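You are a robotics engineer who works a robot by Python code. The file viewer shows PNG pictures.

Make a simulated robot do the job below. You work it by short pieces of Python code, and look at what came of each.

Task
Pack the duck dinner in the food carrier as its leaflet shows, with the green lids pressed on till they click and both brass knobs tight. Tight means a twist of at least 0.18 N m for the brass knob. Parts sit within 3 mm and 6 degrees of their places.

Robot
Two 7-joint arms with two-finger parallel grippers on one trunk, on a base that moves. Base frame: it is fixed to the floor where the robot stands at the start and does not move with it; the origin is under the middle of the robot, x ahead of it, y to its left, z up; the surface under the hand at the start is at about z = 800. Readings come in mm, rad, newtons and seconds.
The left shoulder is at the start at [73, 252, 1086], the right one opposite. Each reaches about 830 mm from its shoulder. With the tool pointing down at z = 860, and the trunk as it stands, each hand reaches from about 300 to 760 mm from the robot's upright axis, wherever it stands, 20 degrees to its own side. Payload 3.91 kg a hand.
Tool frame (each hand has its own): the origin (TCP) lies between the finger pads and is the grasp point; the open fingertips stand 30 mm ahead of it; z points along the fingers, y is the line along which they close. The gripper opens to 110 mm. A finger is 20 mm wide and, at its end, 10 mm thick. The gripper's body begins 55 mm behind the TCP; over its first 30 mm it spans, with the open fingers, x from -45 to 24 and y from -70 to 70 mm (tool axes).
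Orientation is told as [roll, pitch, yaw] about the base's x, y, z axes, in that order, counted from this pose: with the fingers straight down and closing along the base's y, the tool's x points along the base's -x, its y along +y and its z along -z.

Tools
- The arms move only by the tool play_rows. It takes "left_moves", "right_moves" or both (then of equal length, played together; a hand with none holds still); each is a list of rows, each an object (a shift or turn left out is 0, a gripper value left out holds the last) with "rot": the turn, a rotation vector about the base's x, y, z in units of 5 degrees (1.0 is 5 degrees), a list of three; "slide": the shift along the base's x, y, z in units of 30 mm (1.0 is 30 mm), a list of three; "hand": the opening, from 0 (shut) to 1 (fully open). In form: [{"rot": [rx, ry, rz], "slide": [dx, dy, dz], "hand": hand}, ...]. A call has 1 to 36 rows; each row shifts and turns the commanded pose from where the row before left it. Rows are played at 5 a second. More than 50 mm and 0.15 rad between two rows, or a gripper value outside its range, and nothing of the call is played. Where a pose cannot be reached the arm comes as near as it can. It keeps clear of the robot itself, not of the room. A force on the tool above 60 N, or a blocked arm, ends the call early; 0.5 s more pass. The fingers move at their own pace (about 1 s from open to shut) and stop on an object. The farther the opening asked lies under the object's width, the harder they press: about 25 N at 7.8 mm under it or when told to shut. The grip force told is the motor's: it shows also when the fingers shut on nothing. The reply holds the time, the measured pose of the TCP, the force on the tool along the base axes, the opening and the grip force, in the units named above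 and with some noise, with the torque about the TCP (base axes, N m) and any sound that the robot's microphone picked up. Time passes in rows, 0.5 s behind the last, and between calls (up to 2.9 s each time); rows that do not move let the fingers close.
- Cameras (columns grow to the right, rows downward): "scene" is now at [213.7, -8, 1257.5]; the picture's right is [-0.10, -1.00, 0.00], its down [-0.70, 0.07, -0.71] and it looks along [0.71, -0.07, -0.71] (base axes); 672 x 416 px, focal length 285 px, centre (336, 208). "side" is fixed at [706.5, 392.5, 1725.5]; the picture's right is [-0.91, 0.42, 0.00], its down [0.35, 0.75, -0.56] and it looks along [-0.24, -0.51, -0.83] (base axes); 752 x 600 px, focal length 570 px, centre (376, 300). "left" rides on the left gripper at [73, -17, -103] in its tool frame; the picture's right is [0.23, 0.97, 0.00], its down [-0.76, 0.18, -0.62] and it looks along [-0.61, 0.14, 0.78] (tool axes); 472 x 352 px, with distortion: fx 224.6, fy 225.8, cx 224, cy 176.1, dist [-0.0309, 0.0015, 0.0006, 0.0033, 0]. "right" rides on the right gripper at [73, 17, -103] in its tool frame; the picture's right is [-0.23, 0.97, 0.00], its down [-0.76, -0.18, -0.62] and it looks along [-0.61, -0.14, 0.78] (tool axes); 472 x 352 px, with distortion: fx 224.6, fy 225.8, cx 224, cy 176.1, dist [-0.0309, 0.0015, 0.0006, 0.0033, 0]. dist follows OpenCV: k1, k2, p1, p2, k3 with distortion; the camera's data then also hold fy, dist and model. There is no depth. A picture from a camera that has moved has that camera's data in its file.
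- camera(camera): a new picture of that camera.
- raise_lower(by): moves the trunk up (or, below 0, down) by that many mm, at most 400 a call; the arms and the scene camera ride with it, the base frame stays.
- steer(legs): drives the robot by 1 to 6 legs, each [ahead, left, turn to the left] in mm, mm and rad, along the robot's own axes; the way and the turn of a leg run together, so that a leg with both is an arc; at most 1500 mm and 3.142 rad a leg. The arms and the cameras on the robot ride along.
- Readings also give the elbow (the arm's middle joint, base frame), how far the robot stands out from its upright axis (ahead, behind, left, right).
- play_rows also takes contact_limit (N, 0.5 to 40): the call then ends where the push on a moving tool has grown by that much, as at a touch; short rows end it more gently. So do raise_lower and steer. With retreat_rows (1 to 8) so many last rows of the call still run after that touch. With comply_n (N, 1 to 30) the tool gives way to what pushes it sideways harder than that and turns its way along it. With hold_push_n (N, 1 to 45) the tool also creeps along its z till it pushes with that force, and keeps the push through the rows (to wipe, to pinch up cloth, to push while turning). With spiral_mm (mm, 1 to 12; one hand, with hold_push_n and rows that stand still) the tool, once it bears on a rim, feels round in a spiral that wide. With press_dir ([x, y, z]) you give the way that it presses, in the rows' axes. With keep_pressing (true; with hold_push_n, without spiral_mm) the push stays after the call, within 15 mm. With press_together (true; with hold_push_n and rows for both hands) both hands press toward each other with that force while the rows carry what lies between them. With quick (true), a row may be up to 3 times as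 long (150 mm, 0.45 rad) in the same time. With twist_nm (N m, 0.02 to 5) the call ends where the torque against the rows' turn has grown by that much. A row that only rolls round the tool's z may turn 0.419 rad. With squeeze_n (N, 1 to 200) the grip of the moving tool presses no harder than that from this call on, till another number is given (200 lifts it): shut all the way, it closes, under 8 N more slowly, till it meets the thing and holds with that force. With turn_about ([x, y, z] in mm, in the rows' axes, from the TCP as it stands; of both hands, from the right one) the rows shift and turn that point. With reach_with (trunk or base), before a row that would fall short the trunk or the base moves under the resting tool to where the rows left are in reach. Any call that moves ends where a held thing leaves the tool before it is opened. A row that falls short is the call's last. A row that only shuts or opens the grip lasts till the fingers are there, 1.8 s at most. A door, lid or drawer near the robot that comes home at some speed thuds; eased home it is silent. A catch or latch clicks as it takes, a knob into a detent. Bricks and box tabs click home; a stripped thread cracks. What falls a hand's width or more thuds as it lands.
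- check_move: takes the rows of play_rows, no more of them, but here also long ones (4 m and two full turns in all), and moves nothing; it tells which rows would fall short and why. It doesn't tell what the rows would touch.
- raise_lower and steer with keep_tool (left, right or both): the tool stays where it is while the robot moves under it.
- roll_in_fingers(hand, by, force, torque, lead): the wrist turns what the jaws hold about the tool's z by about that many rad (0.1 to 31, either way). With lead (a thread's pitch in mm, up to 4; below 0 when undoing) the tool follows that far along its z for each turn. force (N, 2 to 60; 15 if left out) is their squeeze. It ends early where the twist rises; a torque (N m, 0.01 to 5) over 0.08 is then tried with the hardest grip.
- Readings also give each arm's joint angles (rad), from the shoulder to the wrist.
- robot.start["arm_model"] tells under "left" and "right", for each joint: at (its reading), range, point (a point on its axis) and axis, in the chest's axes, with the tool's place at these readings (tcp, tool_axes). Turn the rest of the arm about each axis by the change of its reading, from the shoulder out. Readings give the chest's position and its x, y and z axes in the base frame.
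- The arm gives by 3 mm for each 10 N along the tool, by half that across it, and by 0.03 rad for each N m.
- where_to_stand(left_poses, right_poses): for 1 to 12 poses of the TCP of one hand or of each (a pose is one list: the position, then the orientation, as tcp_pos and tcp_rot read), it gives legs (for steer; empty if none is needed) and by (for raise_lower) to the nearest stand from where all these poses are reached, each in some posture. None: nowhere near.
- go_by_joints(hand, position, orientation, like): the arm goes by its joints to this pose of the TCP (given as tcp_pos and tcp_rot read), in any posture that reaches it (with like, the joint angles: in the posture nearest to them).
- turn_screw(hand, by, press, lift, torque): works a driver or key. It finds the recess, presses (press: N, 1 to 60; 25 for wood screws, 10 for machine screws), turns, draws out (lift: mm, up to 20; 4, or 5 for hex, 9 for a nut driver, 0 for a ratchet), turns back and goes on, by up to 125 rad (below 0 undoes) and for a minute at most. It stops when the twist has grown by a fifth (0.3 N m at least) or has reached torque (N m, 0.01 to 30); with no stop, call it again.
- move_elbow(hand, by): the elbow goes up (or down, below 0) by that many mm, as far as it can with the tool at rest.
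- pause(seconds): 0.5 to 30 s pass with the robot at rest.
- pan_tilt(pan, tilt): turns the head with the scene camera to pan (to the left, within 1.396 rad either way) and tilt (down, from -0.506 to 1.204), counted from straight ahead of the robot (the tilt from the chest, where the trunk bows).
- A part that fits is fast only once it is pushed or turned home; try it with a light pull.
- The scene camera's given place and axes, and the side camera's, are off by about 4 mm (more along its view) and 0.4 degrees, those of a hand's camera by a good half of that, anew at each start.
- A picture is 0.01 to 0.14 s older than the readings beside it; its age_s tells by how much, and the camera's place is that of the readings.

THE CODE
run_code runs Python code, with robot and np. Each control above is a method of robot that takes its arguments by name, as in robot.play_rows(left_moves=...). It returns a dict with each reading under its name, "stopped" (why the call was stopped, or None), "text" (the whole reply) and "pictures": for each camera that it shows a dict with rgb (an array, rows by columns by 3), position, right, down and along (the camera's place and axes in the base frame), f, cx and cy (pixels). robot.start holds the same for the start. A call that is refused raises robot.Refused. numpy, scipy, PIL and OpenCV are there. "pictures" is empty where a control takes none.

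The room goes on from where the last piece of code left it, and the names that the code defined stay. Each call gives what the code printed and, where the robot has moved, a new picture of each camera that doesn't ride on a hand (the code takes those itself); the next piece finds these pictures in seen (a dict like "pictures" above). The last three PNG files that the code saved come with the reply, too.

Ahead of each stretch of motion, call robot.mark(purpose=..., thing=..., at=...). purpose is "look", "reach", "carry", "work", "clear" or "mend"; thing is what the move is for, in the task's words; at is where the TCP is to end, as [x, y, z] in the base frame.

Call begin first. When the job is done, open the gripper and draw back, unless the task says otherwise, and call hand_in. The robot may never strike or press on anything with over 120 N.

Request:
begin()

```text
The code runs in /workdir/runs/start0.
time_s: 0.0
left_tcp_pos: [359.5, -60.0, 1147.6]
left_tcp_rot: [0.0, 0.0, 0.002]
left_contact_force: [-0.3, 0.4, -0.3]
left_moment: [0.02, -0.01, 0.02]
left_width: 109.9
left_grip_force: 0.1
left_joint angles: [2.417, -0.03, -1.107, 1.583, -1.223, 1.998, -1.381]
left_elbow: [385.3, 213.1, 1199.5]
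right_tcp_pos: [321.4, -422.6, 1140.3]
right_tcp_rot: [0.0, -0.001, 0.0]
right_contact_force: [-0.3, -0.1, 0.3]
right_moment: [0.0, 0.02, -0.02]
right_width: 110.0
right_grip_force: 0.1
right_joint angles: [0.775, 1.923, 0.353, 2.033, 2.178, -1.908, 0.592]
right_elbow: [71.8, -562.0, 1214.6]
trunk travel left (down, up): [-350.0, 164.0]
robot x, y, heading: [2.9, -0.1, -0.006]
stands out: [451.0, 306.0, 315.0, 638.0]
chest position: [55.2, 0.7, 1096.0]
chest axes: [[0.8595, 0.0, -0.5112], [0.0, 1.0, 0.0], [0.5112, 0.0, 0.8595]]
head pan, tilt: [-0.098, 0.784]
at 0 s; pictures: scene, side
```

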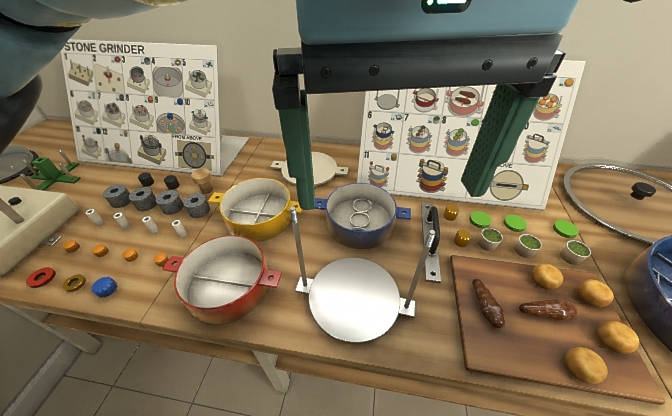

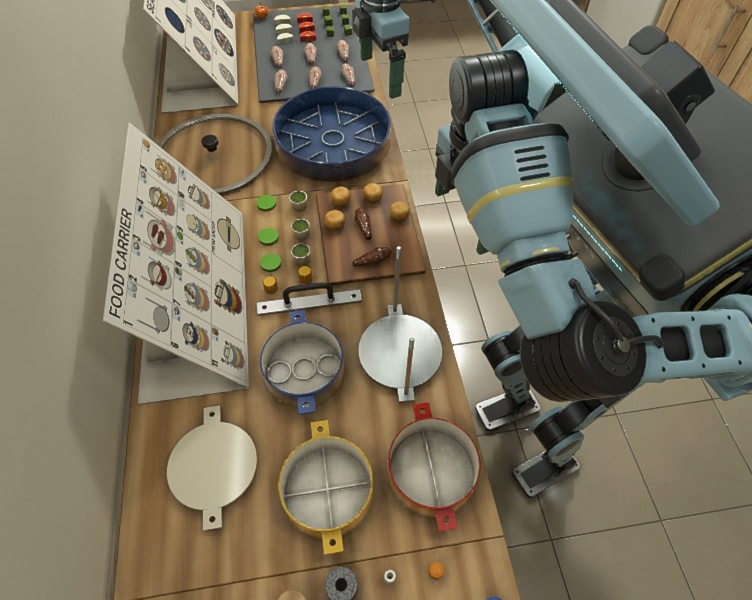

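```python
from PIL import Image
import cv2, json
print(robot.start.keys())
print(robot.start['text'][:3000])
print(json.dumps(robot.start['arm_model'],default=lambda o: o.tolist() if hasattr(o,'tolist') else str(o))[:3000])
P={}
for c in ['scene','side','left','right']:
    r=robot.camera(camera=c)
    P[c]=r['pictures'][c]
    print(c,{k:v for k,v in P[c].items() if k!='rgb'})
def save(p,name,scale=2,box=None):
    im=Image.fromarray(p['rgb'] if isinstance(p,dict) else p)
    if box: im=im.crop(box)
    im=im.resize((int(im.width*scale),int(im.height*scale)),Image.LANCZOS); im.save(name)
save(P['left'],'l.png',2.5); save(P['right'],'r.png',2.5); save(P['side'],'s.png',4,(90,110,270,410))
```

```text
dict_keys(['stopped', 'text', 'time_s', 'left_tcp_pos', 'left_tcp_rot', 'left_contact_force', 'left_moment', 'left_width', 'left_grip_force', 'left_joint angles', 'left_elbow', 'right_tcp_pos', 'right_tcp_rot', 'right_contact_force', 'right_moment', 'right_width', 'right_grip_force', 'right_joint angles', 'right_elbow', 'trunk travel left (down, up)', 'robot x, y, heading', 'stands out', 'chest position', 'chest axes', 'head pan, tilt', 'pictures', 'arm_model'])
time_s: 0.0
left_tcp_pos: [359.5, -60.0, 1147.6]
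left_tcp_rot: [0.0, 0.0, 0.002]
left_contact_force: [-0.3, 0.4, -0.3]
left_moment: [0.02, -0.01, 0.02]
left_width: 109.9
left_grip_force: 0.1
left_joint angles: [2.417, -0.03, -1.107, 1.583, -1.223, 1.998, -1.381]
left_elbow: [385.3, 213.1, 1199.5]
right_tcp_pos: [321.4, -422.6, 1140.3]
right_tcp_rot: [0.0, -0.001, 0.0]
right_contact_force: [-0.3, -0.1, 0.3]
right_moment: [0.0, 0.02, -0.02]
right_width: 110.0
right_grip_force: 0.1
right_joint angles: [0.775, 1.923, 0.353, 2.033, 2.178, -1.908, 0.592]
right_elbow: [71.8, -562.0, 1214.6]
trunk travel left (down, up): [-350.0, 164.0]
robot x, y, heading: [2.9, -0.1, -0.006]
stands out: [451.0, 306.0, 315.0, 638.0]
chest position: [55.2, 0.7, 1096.0]
chest axes: [[0.8595, 0.0, -0.5112], [0.0, 1.0, 0.0], [0.5112, 0.0, 0.8595]]
head pan, tilt: [-0.098, 0.784]
{"left": {"at": [2.41728, -0.0295, -1.10584, 1.58249, -1.22382, 1.9991, -1.37986], "range": [[-1.15192, 2.96706], [-0.40143, 2.56563], [-2.56563, 2.56563], [0.03491, 2.51327], [-2.86234, 2.86234], [-2.00713, 2.00713], [-3.00197, 3.00197]], "point": [[20.0, 182.0, 0.0], [20.0, 252.0, 0.0], [86.1, 249.1, 74.7], [229.8, 215.4, 257.5], [214.1, 126.4, 306.4], [138.7, -60.1, 362.6], [166.8, -60.2, 315.3]], "axis": [[0.0, -1.0, 0.0], [-0.749, 0.0, 0.6626], [-0.6623, 0.0294, -0.7487], [0.6607, -0.4482, -0.6021], [0.3609, 0.8931, -0.2687], [0.8436, -0.1899, 0.5022], [-0.5115, 0.0002, 0.8593]], "slides": [false, false, false, false, false, false, false], "tcp": [235.9, -60.2, 199.3], "tool_axes": [[-0.8593, 0.0, -0.5115], [0.0001, 1.0, -0.0002], [0.5115, -0.0002, -0.8593]]}, "right": {"at": [0.7751, 1.92283, 0.35273, 2.03383, 2.17869, -1.9073, 0.59132], "range": [[-1.15192, 2.96706], [-0.40143, 2.56563], [-2.56563, 2.56563], [0.03491, 2.51327], [-2.86234, 2.86234], [-2.00713, 2.00713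], [-3.00197, 3.00197]], "point": [[20.0, -182.0, 0.0], [20.0, -252.0, 0.0], [-4.1, -345.7, 24.6], [-47.0, -560.8, 108.6], [2.1, -532.7, 194.5], [107.5, -422.9, 337.5], [135.6, -422.9, 290.3]], "axis": [[0.0, -1.0, 0.0], [-0.7144, 0.0, -0.6997], [-0.2413, -0.9387, 0.2464], [-0.8632, 0.3236, 0.3875], [0.5046, 0.5258, 0.6848], [0.4784, -0.8305, 0.2852], [0.5118, -0.0002, -0.8591]], "slides": [false, false, false, false, false, false, false], "tcp": [204.7, -422.9, 174.3], "tool_axes": [[-0.8591, 0.0007, -0.5118], [0.0007, 1.0, 0.0001], [0.5118, -0.0002, -0.8591]]}}
scene {'position': array([ 213.7,   -8. , 1257.5]), 'right': array([-0.0972, -0.9953,  0.    ]), 'down': array([-0.7024,  0.0686, -0.7085]), 'along': array([ 0.7051, -0.0688, -0.7057]), 'f': 284.7, 'cx': 336.0, 'cy': 208.0, 'age_s': 0.053}
side {'position': array([ 706.5,  392.5, 1725.5]), 'right': array([-0.9081,  0.4187,  0.    ]), 'down': array([ 0.3462,  0.751 , -0.5622]), 'along': array([-0.2354, -0.5106, -0.827 ]), 'f': 570.1, 'cx': 376.0, 'cy': 300.0, 'age_s': 0.056}
left {'position': array([ 287.7,  -77. , 1248.1]), 'right': array([-0.2285,  0.9735,  0.    ]), 'down': array([0.7607, 0.1785, 0.624 ]), 'along': array([ 0.6074,  0.1426, -0.7814]), 'f': 224.6, 'cx': 224.0, 'cy': 176.1, 'fy': 225.8, 'dist': array([-0.0309,  0.0015,  0.0006,  0.0033,  0.    ]), 'model': 'radial', 'age_s': 0.038}
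right {'position': array([ 248. , -406.2, 1244.2]), 'right': array([2.276e-01, 9.738e-01, 1.000e-04]), 'down': array([ 0.7609, -0.1779,  0.6239]), 'along': array([ 0.6076, -0.1419, -0.7815]), 'f': 224.6, 'cx': 224.0, 'cy': 176.1, 'fy': 225.8, 'dist': array([-0.0309,  0.0015,  0.0006,  0.0033,  0.    ]), 'model': 'radial', 'age_s': 0.046}
at 0 s; pictures: l.png, r.png, s.png
```

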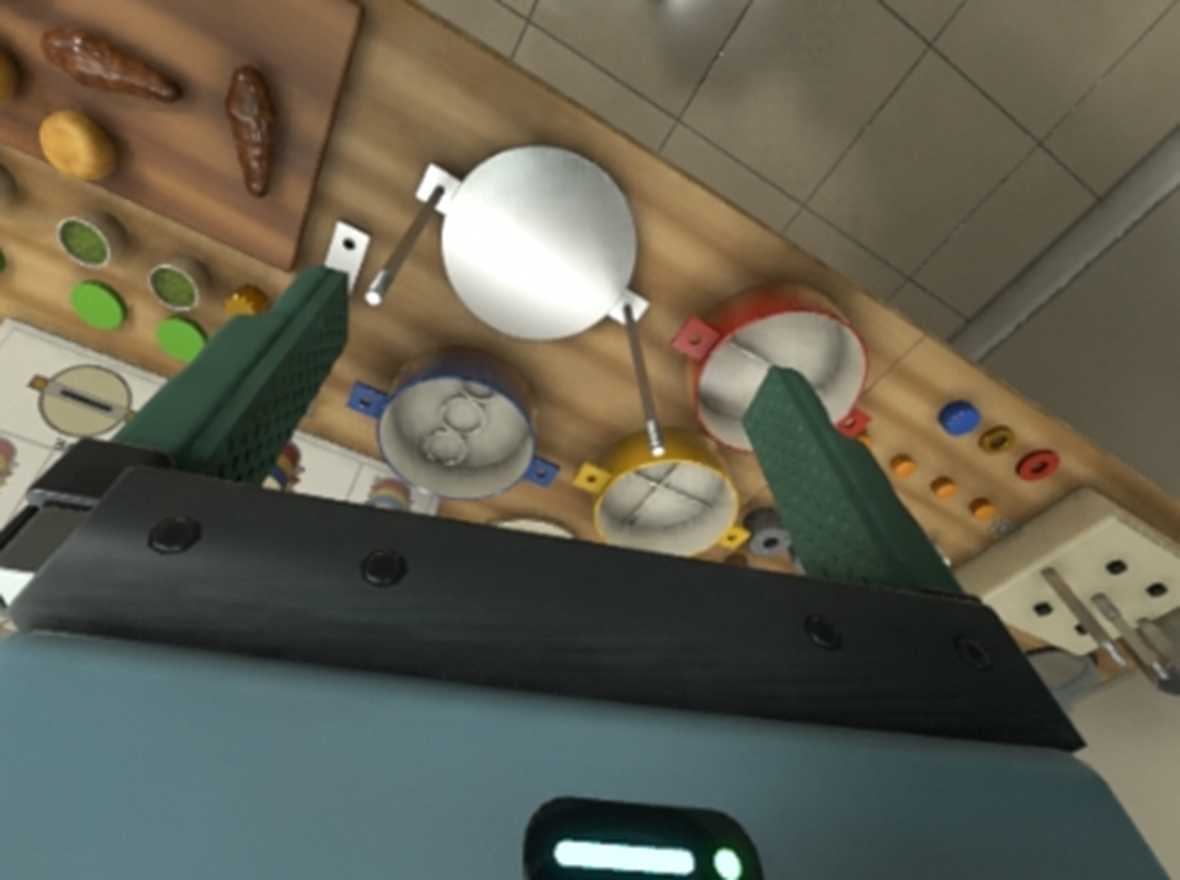

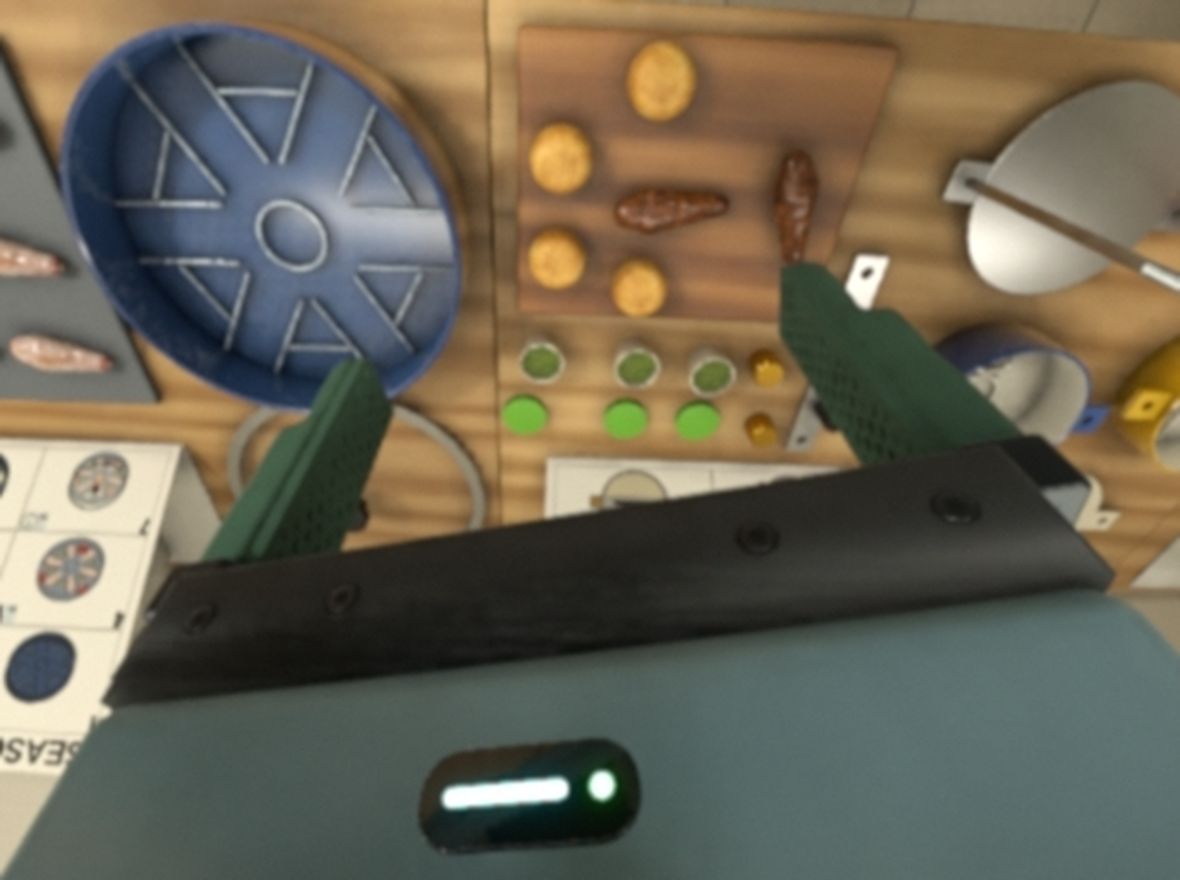

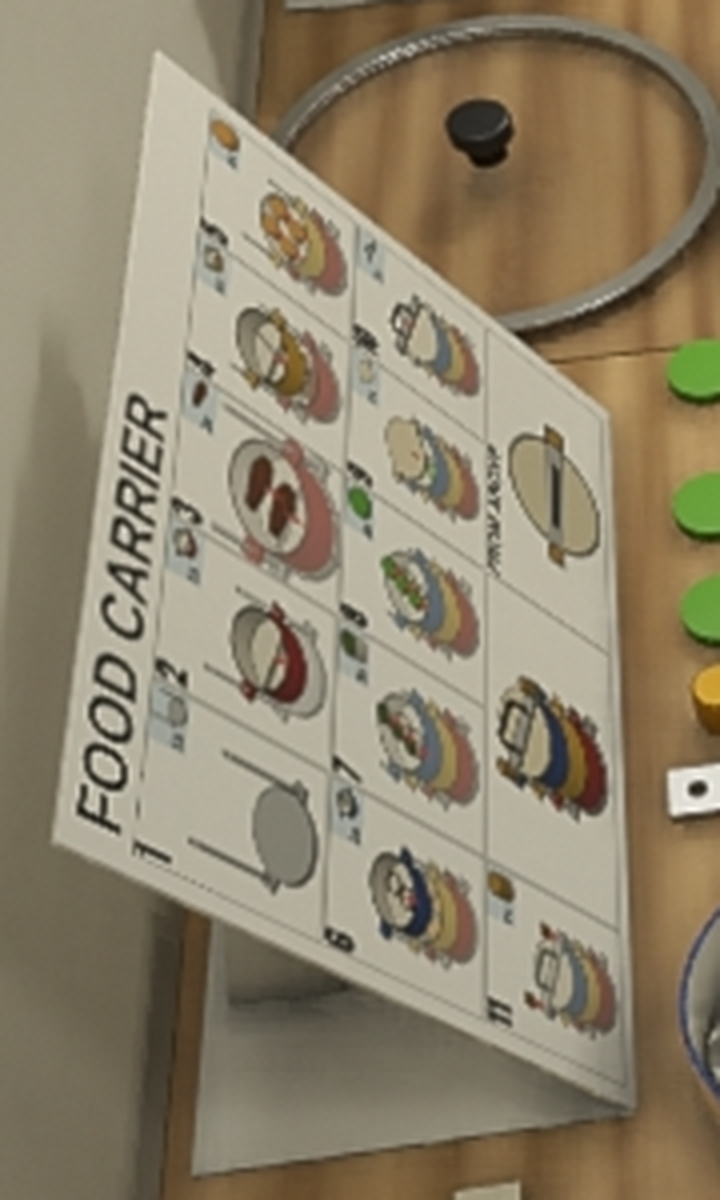

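```python
def avg(c,n=8):
    ims=[]
    for i in range(n):
        p=robot.camera(camera=c)['pictures'][c]; ims.append(p['rgb'].astype(np.float32))
    q=dict(p); q['rgb']=np.clip(np.mean(ims,0)+0.5,0,255).astype(np.uint8); return q
S0=avg('side',10); C0=avg('scene',10); L0=avg('left',6); R0=avg('right',6)
src=np.float32([[90+53/4,110+843/4],[90+157/4,110+50/4],[90+608/4,110+412/4],[90+634/4,110+1108/4]])-0.5+0.125
W,H=1400,1000
M=cv2.getPerspectiveTransform(src,np.float32([[0,0],[W,0],[W,H],[0,H]]))
out=cv2.warpPerspective(S0['rgb'],M,(W,H),flags=cv2.INTER_CUBIC)
Image.fromarray(out).save('leaf.png')
save(C0,'c.png',5,(350,60,600,220))
save(S0,'s.png',3.2,(150,170,500,570))
```

```text
at 0 s; pictures: leaf.png, c.png, s.png
```

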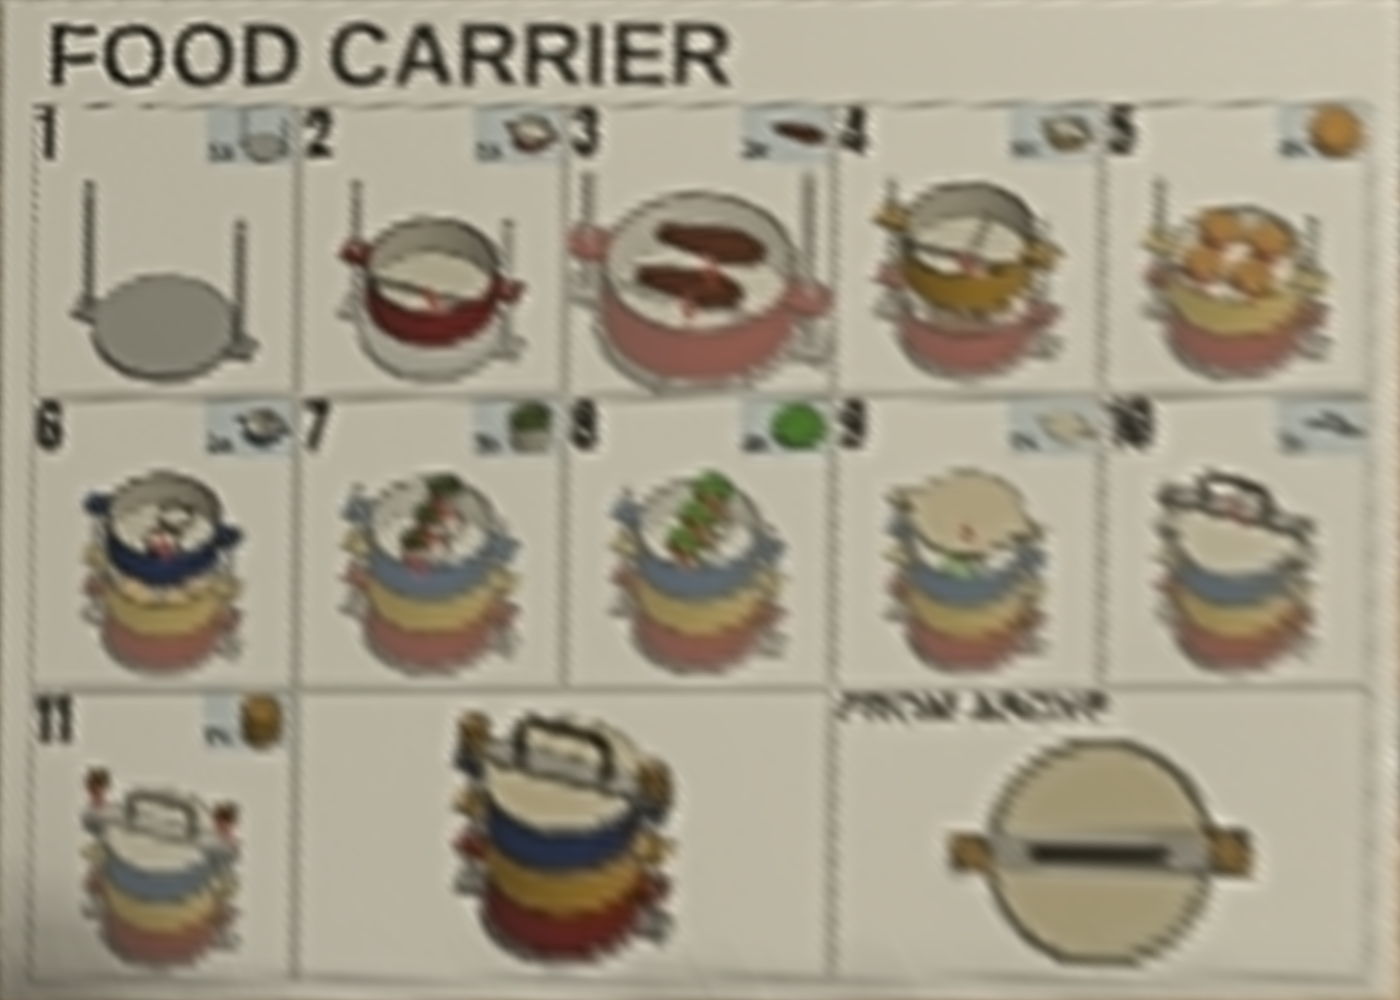

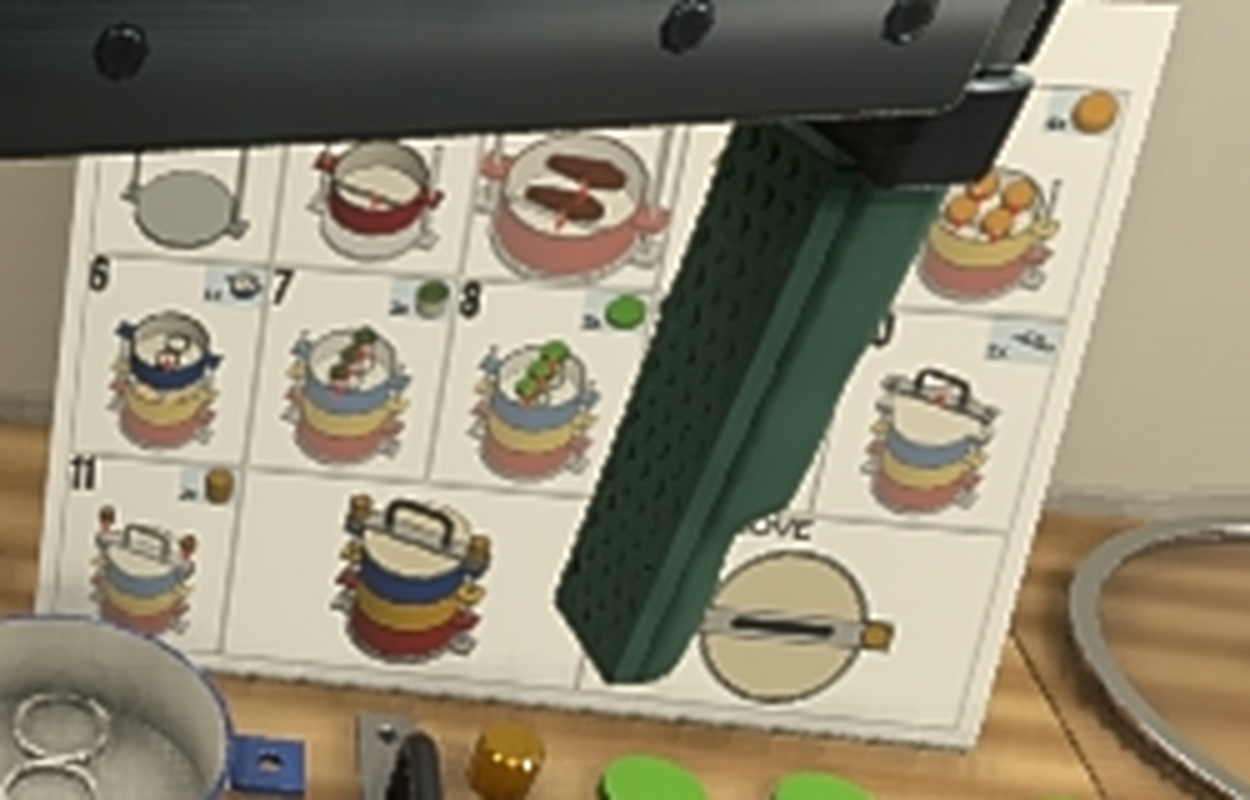

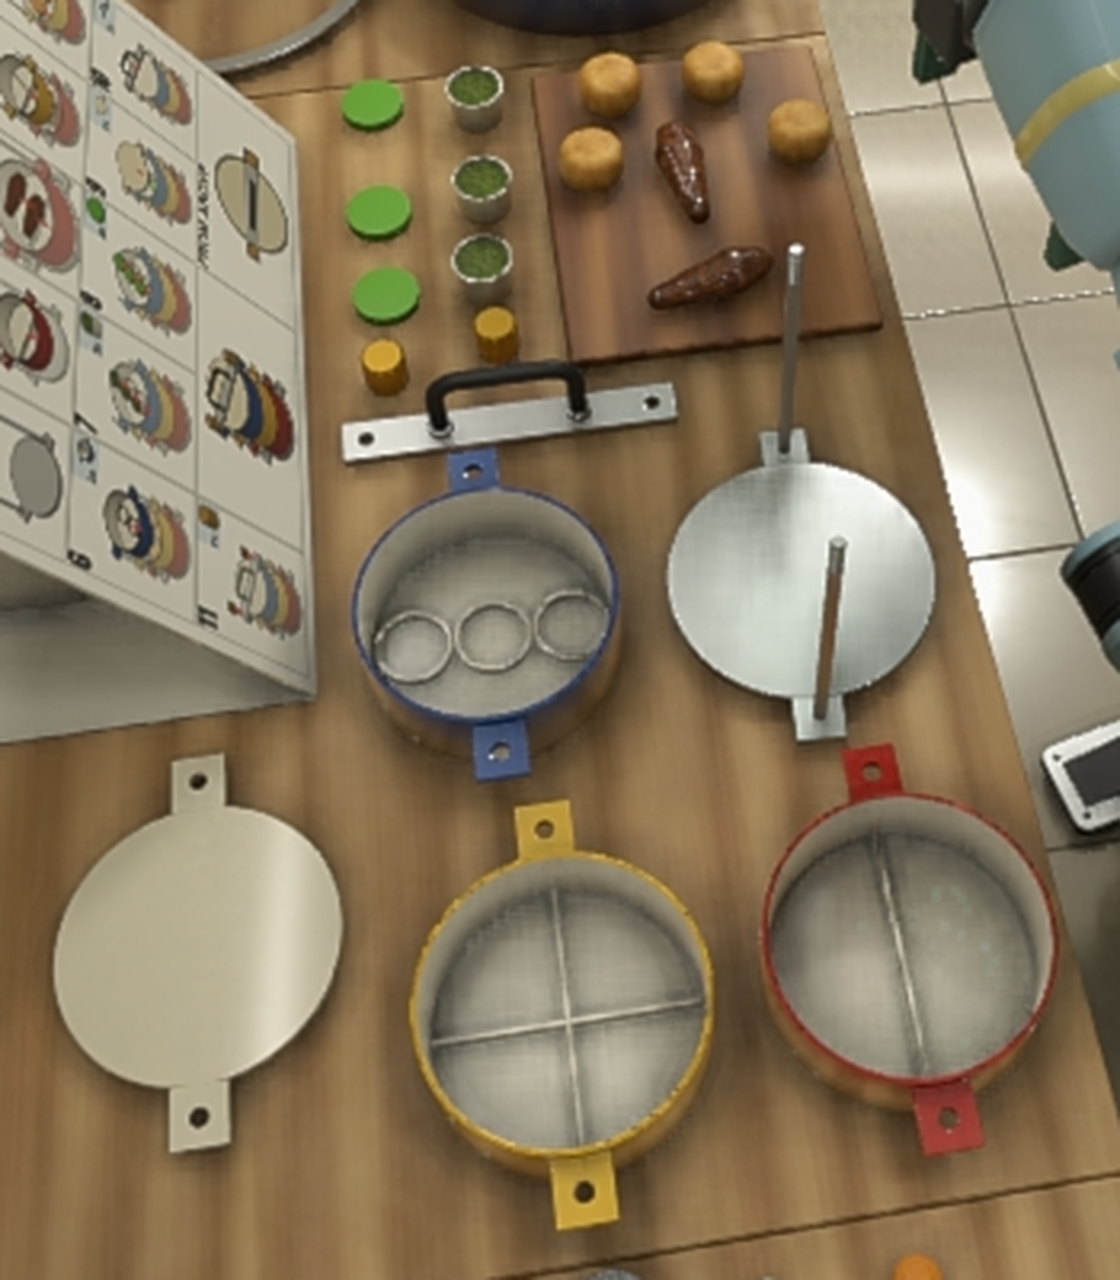

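```python
from scipy.spatial.transform import Rotation as Rot
from scipy.optimize import least_squares
from PIL import ImageDraw
def camR(p):
    R=np.array([p['right'],p['down'],p['along']],float)
    u,s,vt=np.linalg.svd(R); return u@vt
def K(p): return np.array([[p['f'],0,p['cx']],[0,p.get('fy',p['f']),p['cy']],[0,0,1.]])
def proj(p,X):
    X=np.atleast_2d(np.array(X,float)); c=(X-p['position'])@camR(p).T
    x=c[:,0]/c[:,2]; y=c[:,1]/c[:,2]
    if 'dist' in p:
        k1,k2,p1,p2,k3=p['dist']; r2=x*x+y*y; f=1+k1*r2+k2*r2*r2+k3*r2**3
        x,y=x*f+2*p1*x*y+p2*(r2+2*x*x), y*f+p1*(r2+2*y*y)+2*p2*x*y
    return np.c_[p['f']*x+p['cx'],p.get('fy',p['f'])*y+p['cy']]
def ray(p,uv):
    uv=np.atleast_2d(np.array(uv,float))
    n=cv2.undistortPoints(uv.reshape(-1,1,2),K(p),np.array(p.get('dist',np.zeros(5)),float)).reshape(-1,2)
    d=np.c_[n,np.ones(len(n))]@camR(p); return d/np.linalg.norm(d,axis=1)[:,None]
def onz(p,uv,z):
    d=ray(p,uv); t=(z-p['position'][2])/d[:,2]; r=p['position']+d*t[:,None]
    return r[0] if np.ndim(uv)==1 else r
def tri(obs):
    A=np.zeros((3,3));b=np.zeros(3)
    for p,uv in obs:
        d=ray(p,uv)[0]; M=np.eye(3)-np.outer(d,d); A+=M; b+=M@p['position']
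    X=np.linalg.solve(A,b); return X,[np.round(proj(p,X)[0]-uv,1).tolist() for p,uv in obs]
def zoom(p,name,box,scale,grid=10,pts=None,lines=None):
    # pixel-centre coordinates: pixel i covers [i-0.5,i+0.5]
    rgb=p['rgb'] if isinstance(p,dict) else p
    im=Image.fromarray(rgb).crop(box); im=im.resize((int(im.width*scale),int(im.height*scale)),Image.BICUBIC)
    d=ImageDraw.Draw(im)
    f=lambda u,v:((u-box[0]+0.5)*scale,(v-box[1]+0.5)*scale)
    if grid:
        for u in range((box[0]//grid+1)*grid,box[2],grid):
            x=f(u,0)[0]; d.line([x,0,x,8],fill=(255,255,0)); d.text((x+2,8),str(u),fill=(255,255,0))
        for v in range((box[1]//grid+1)*grid,box[3],grid):
            y=f(0,v)[1]; d.line([0,y,8,y],fill=(255,255,0)); d.text((10,y-5),str(v),fill=(255,255,0))
    if pts is not None:
        for u,v in pts:
            x,y=f(u,v); d.line([x-4,y,x+4,y],fill=(255,0,255)); d.line([x,y-4,x,y+4],fill=(255,0,255))
    if lines is not None:
        for l in lines: d.line([f(u,v) for u,v in l],fill=(0,255,255))
    if name: im.save(name)
    return im
np.set_printoptions(precision=2,suppress=True,linewidth=160)
zoom(C0,'c.png',(150,140,450,360),5)
zoom(L0,'l.png',(0,0,360,240),4)
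zoom(C0,'c2.png',(410,190,660,400),5)
```

```text
at 0 s; pictures: c.png, l.png, c2.png
```

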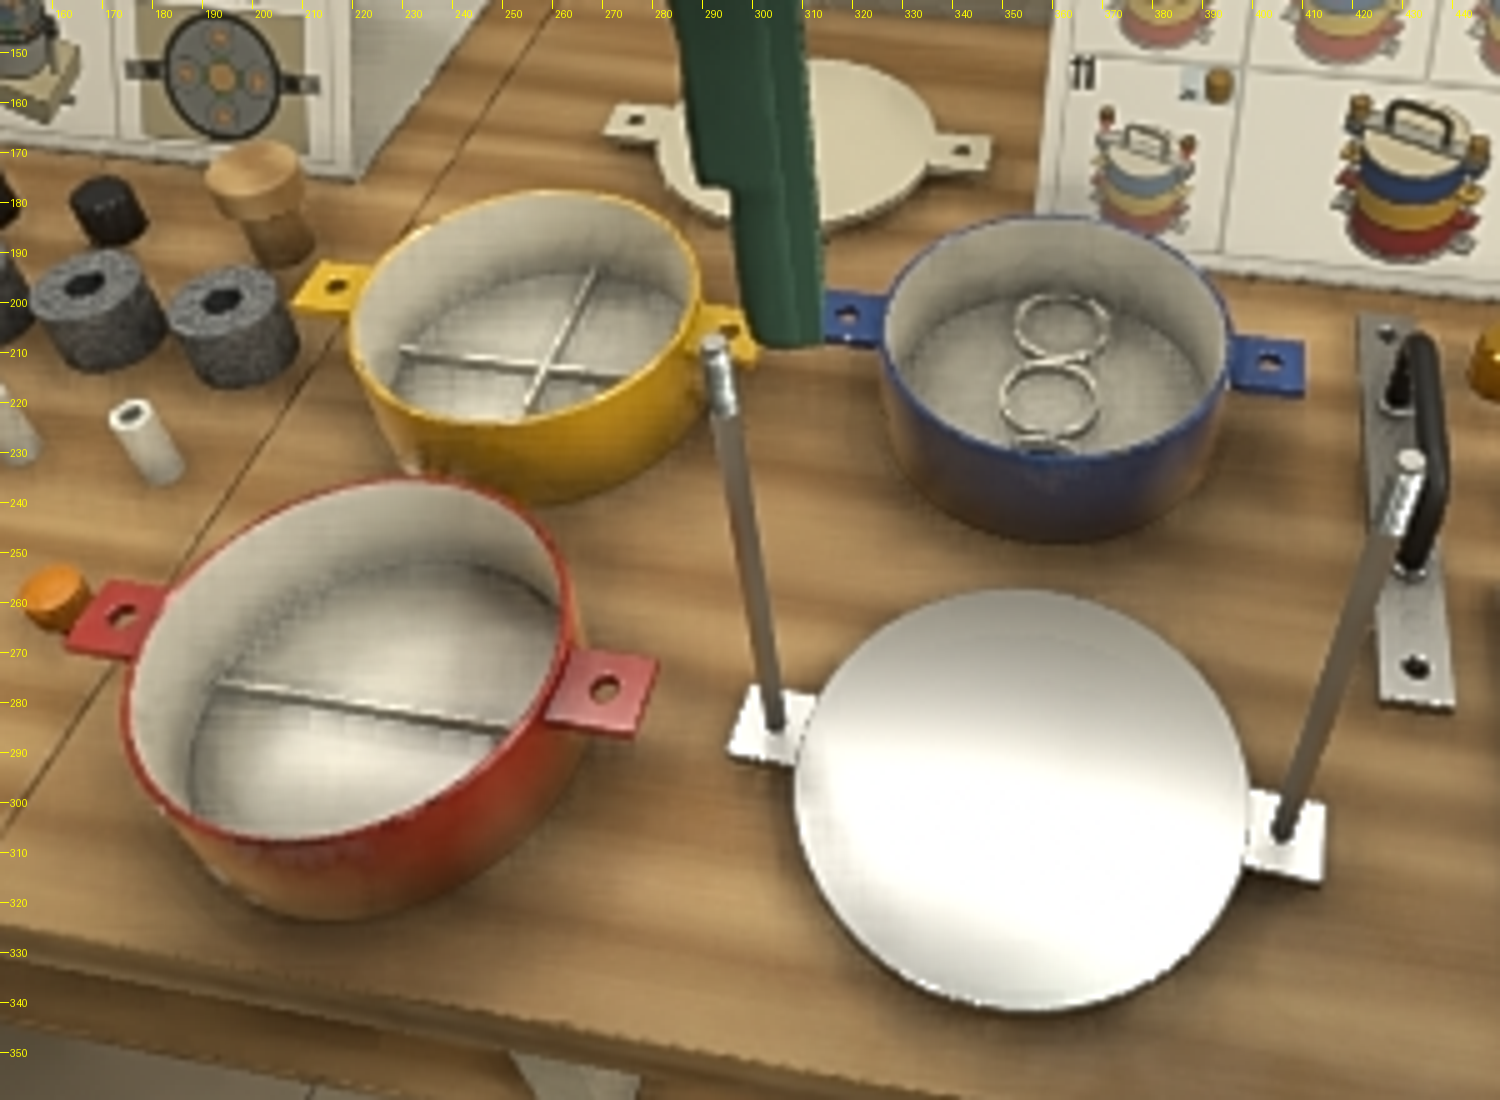

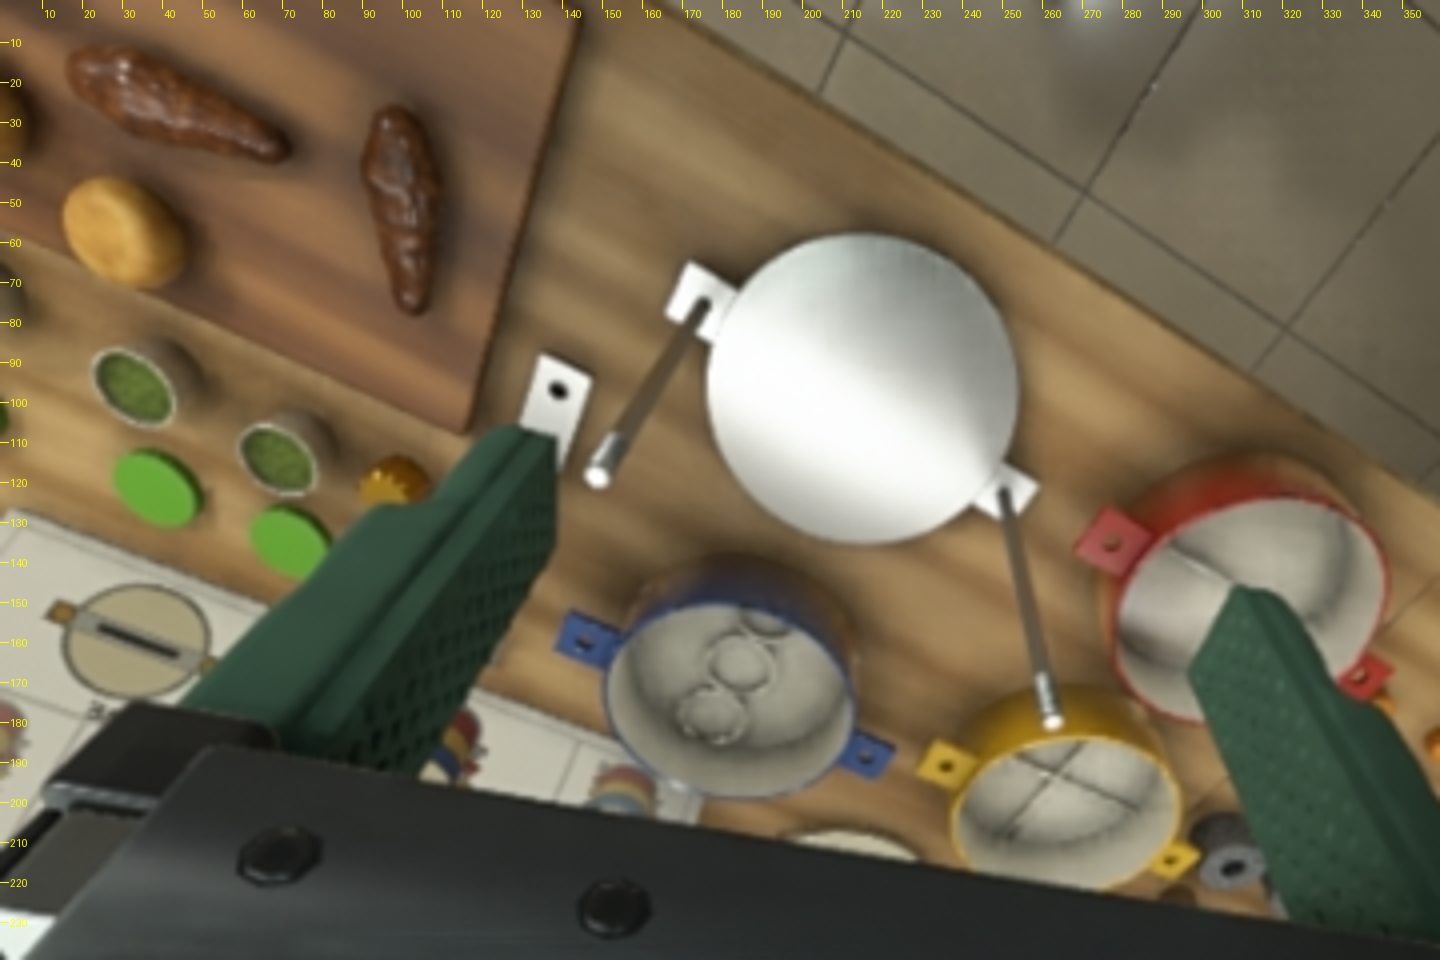

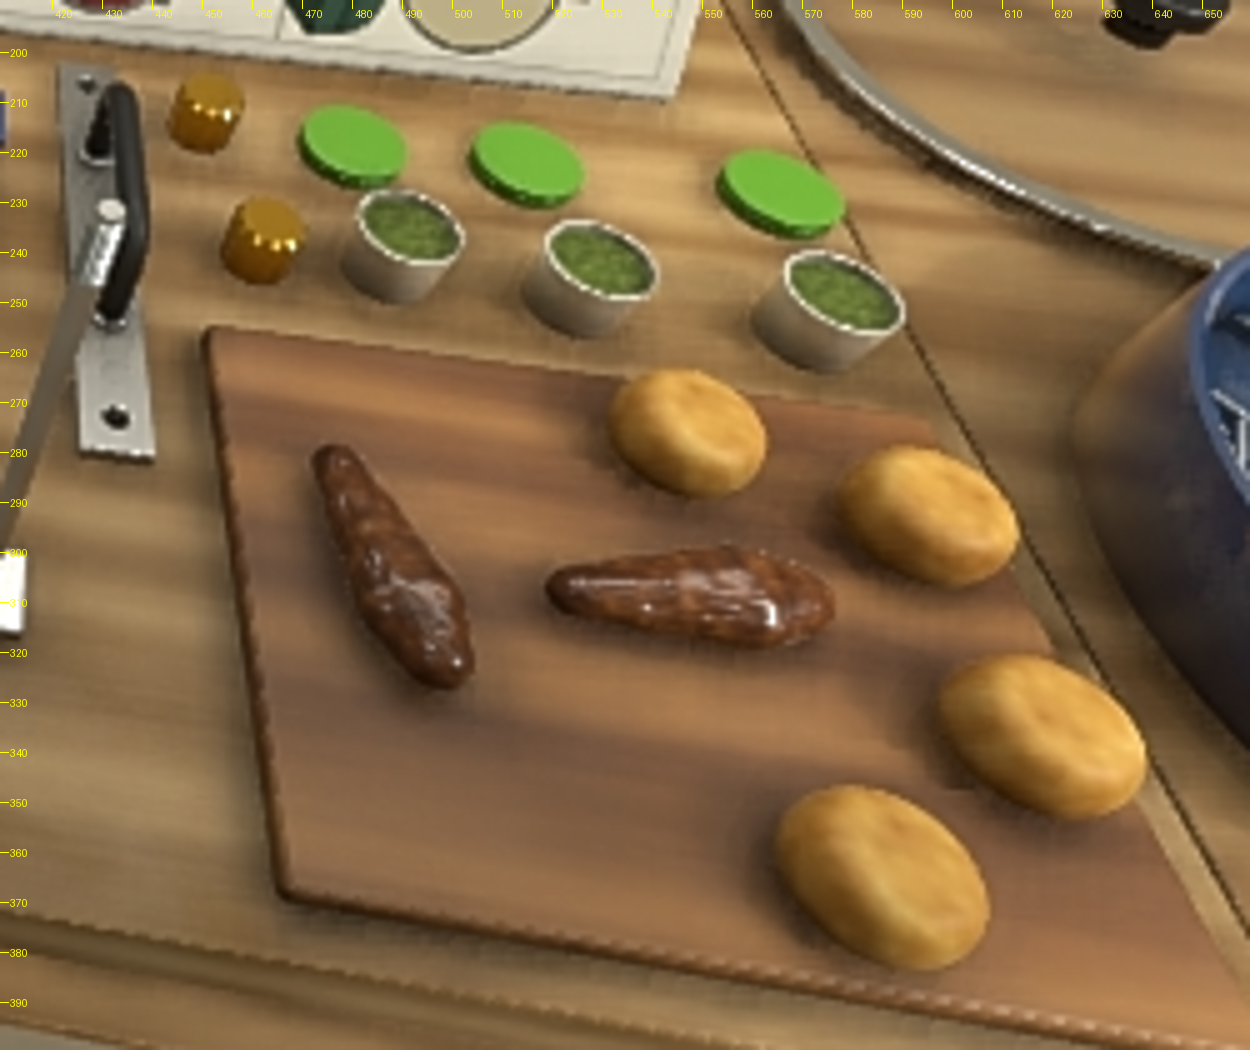

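```python
zoom(S0,'s.png',(245,175,445,375),7)
zoom(S0,'s2.png',(160,330,490,560),4.5)
zoom(R0,'r.png',(190,0,472,220),5)
```

```text
at 0 s; pictures: s.png, s2.png, r.png
```

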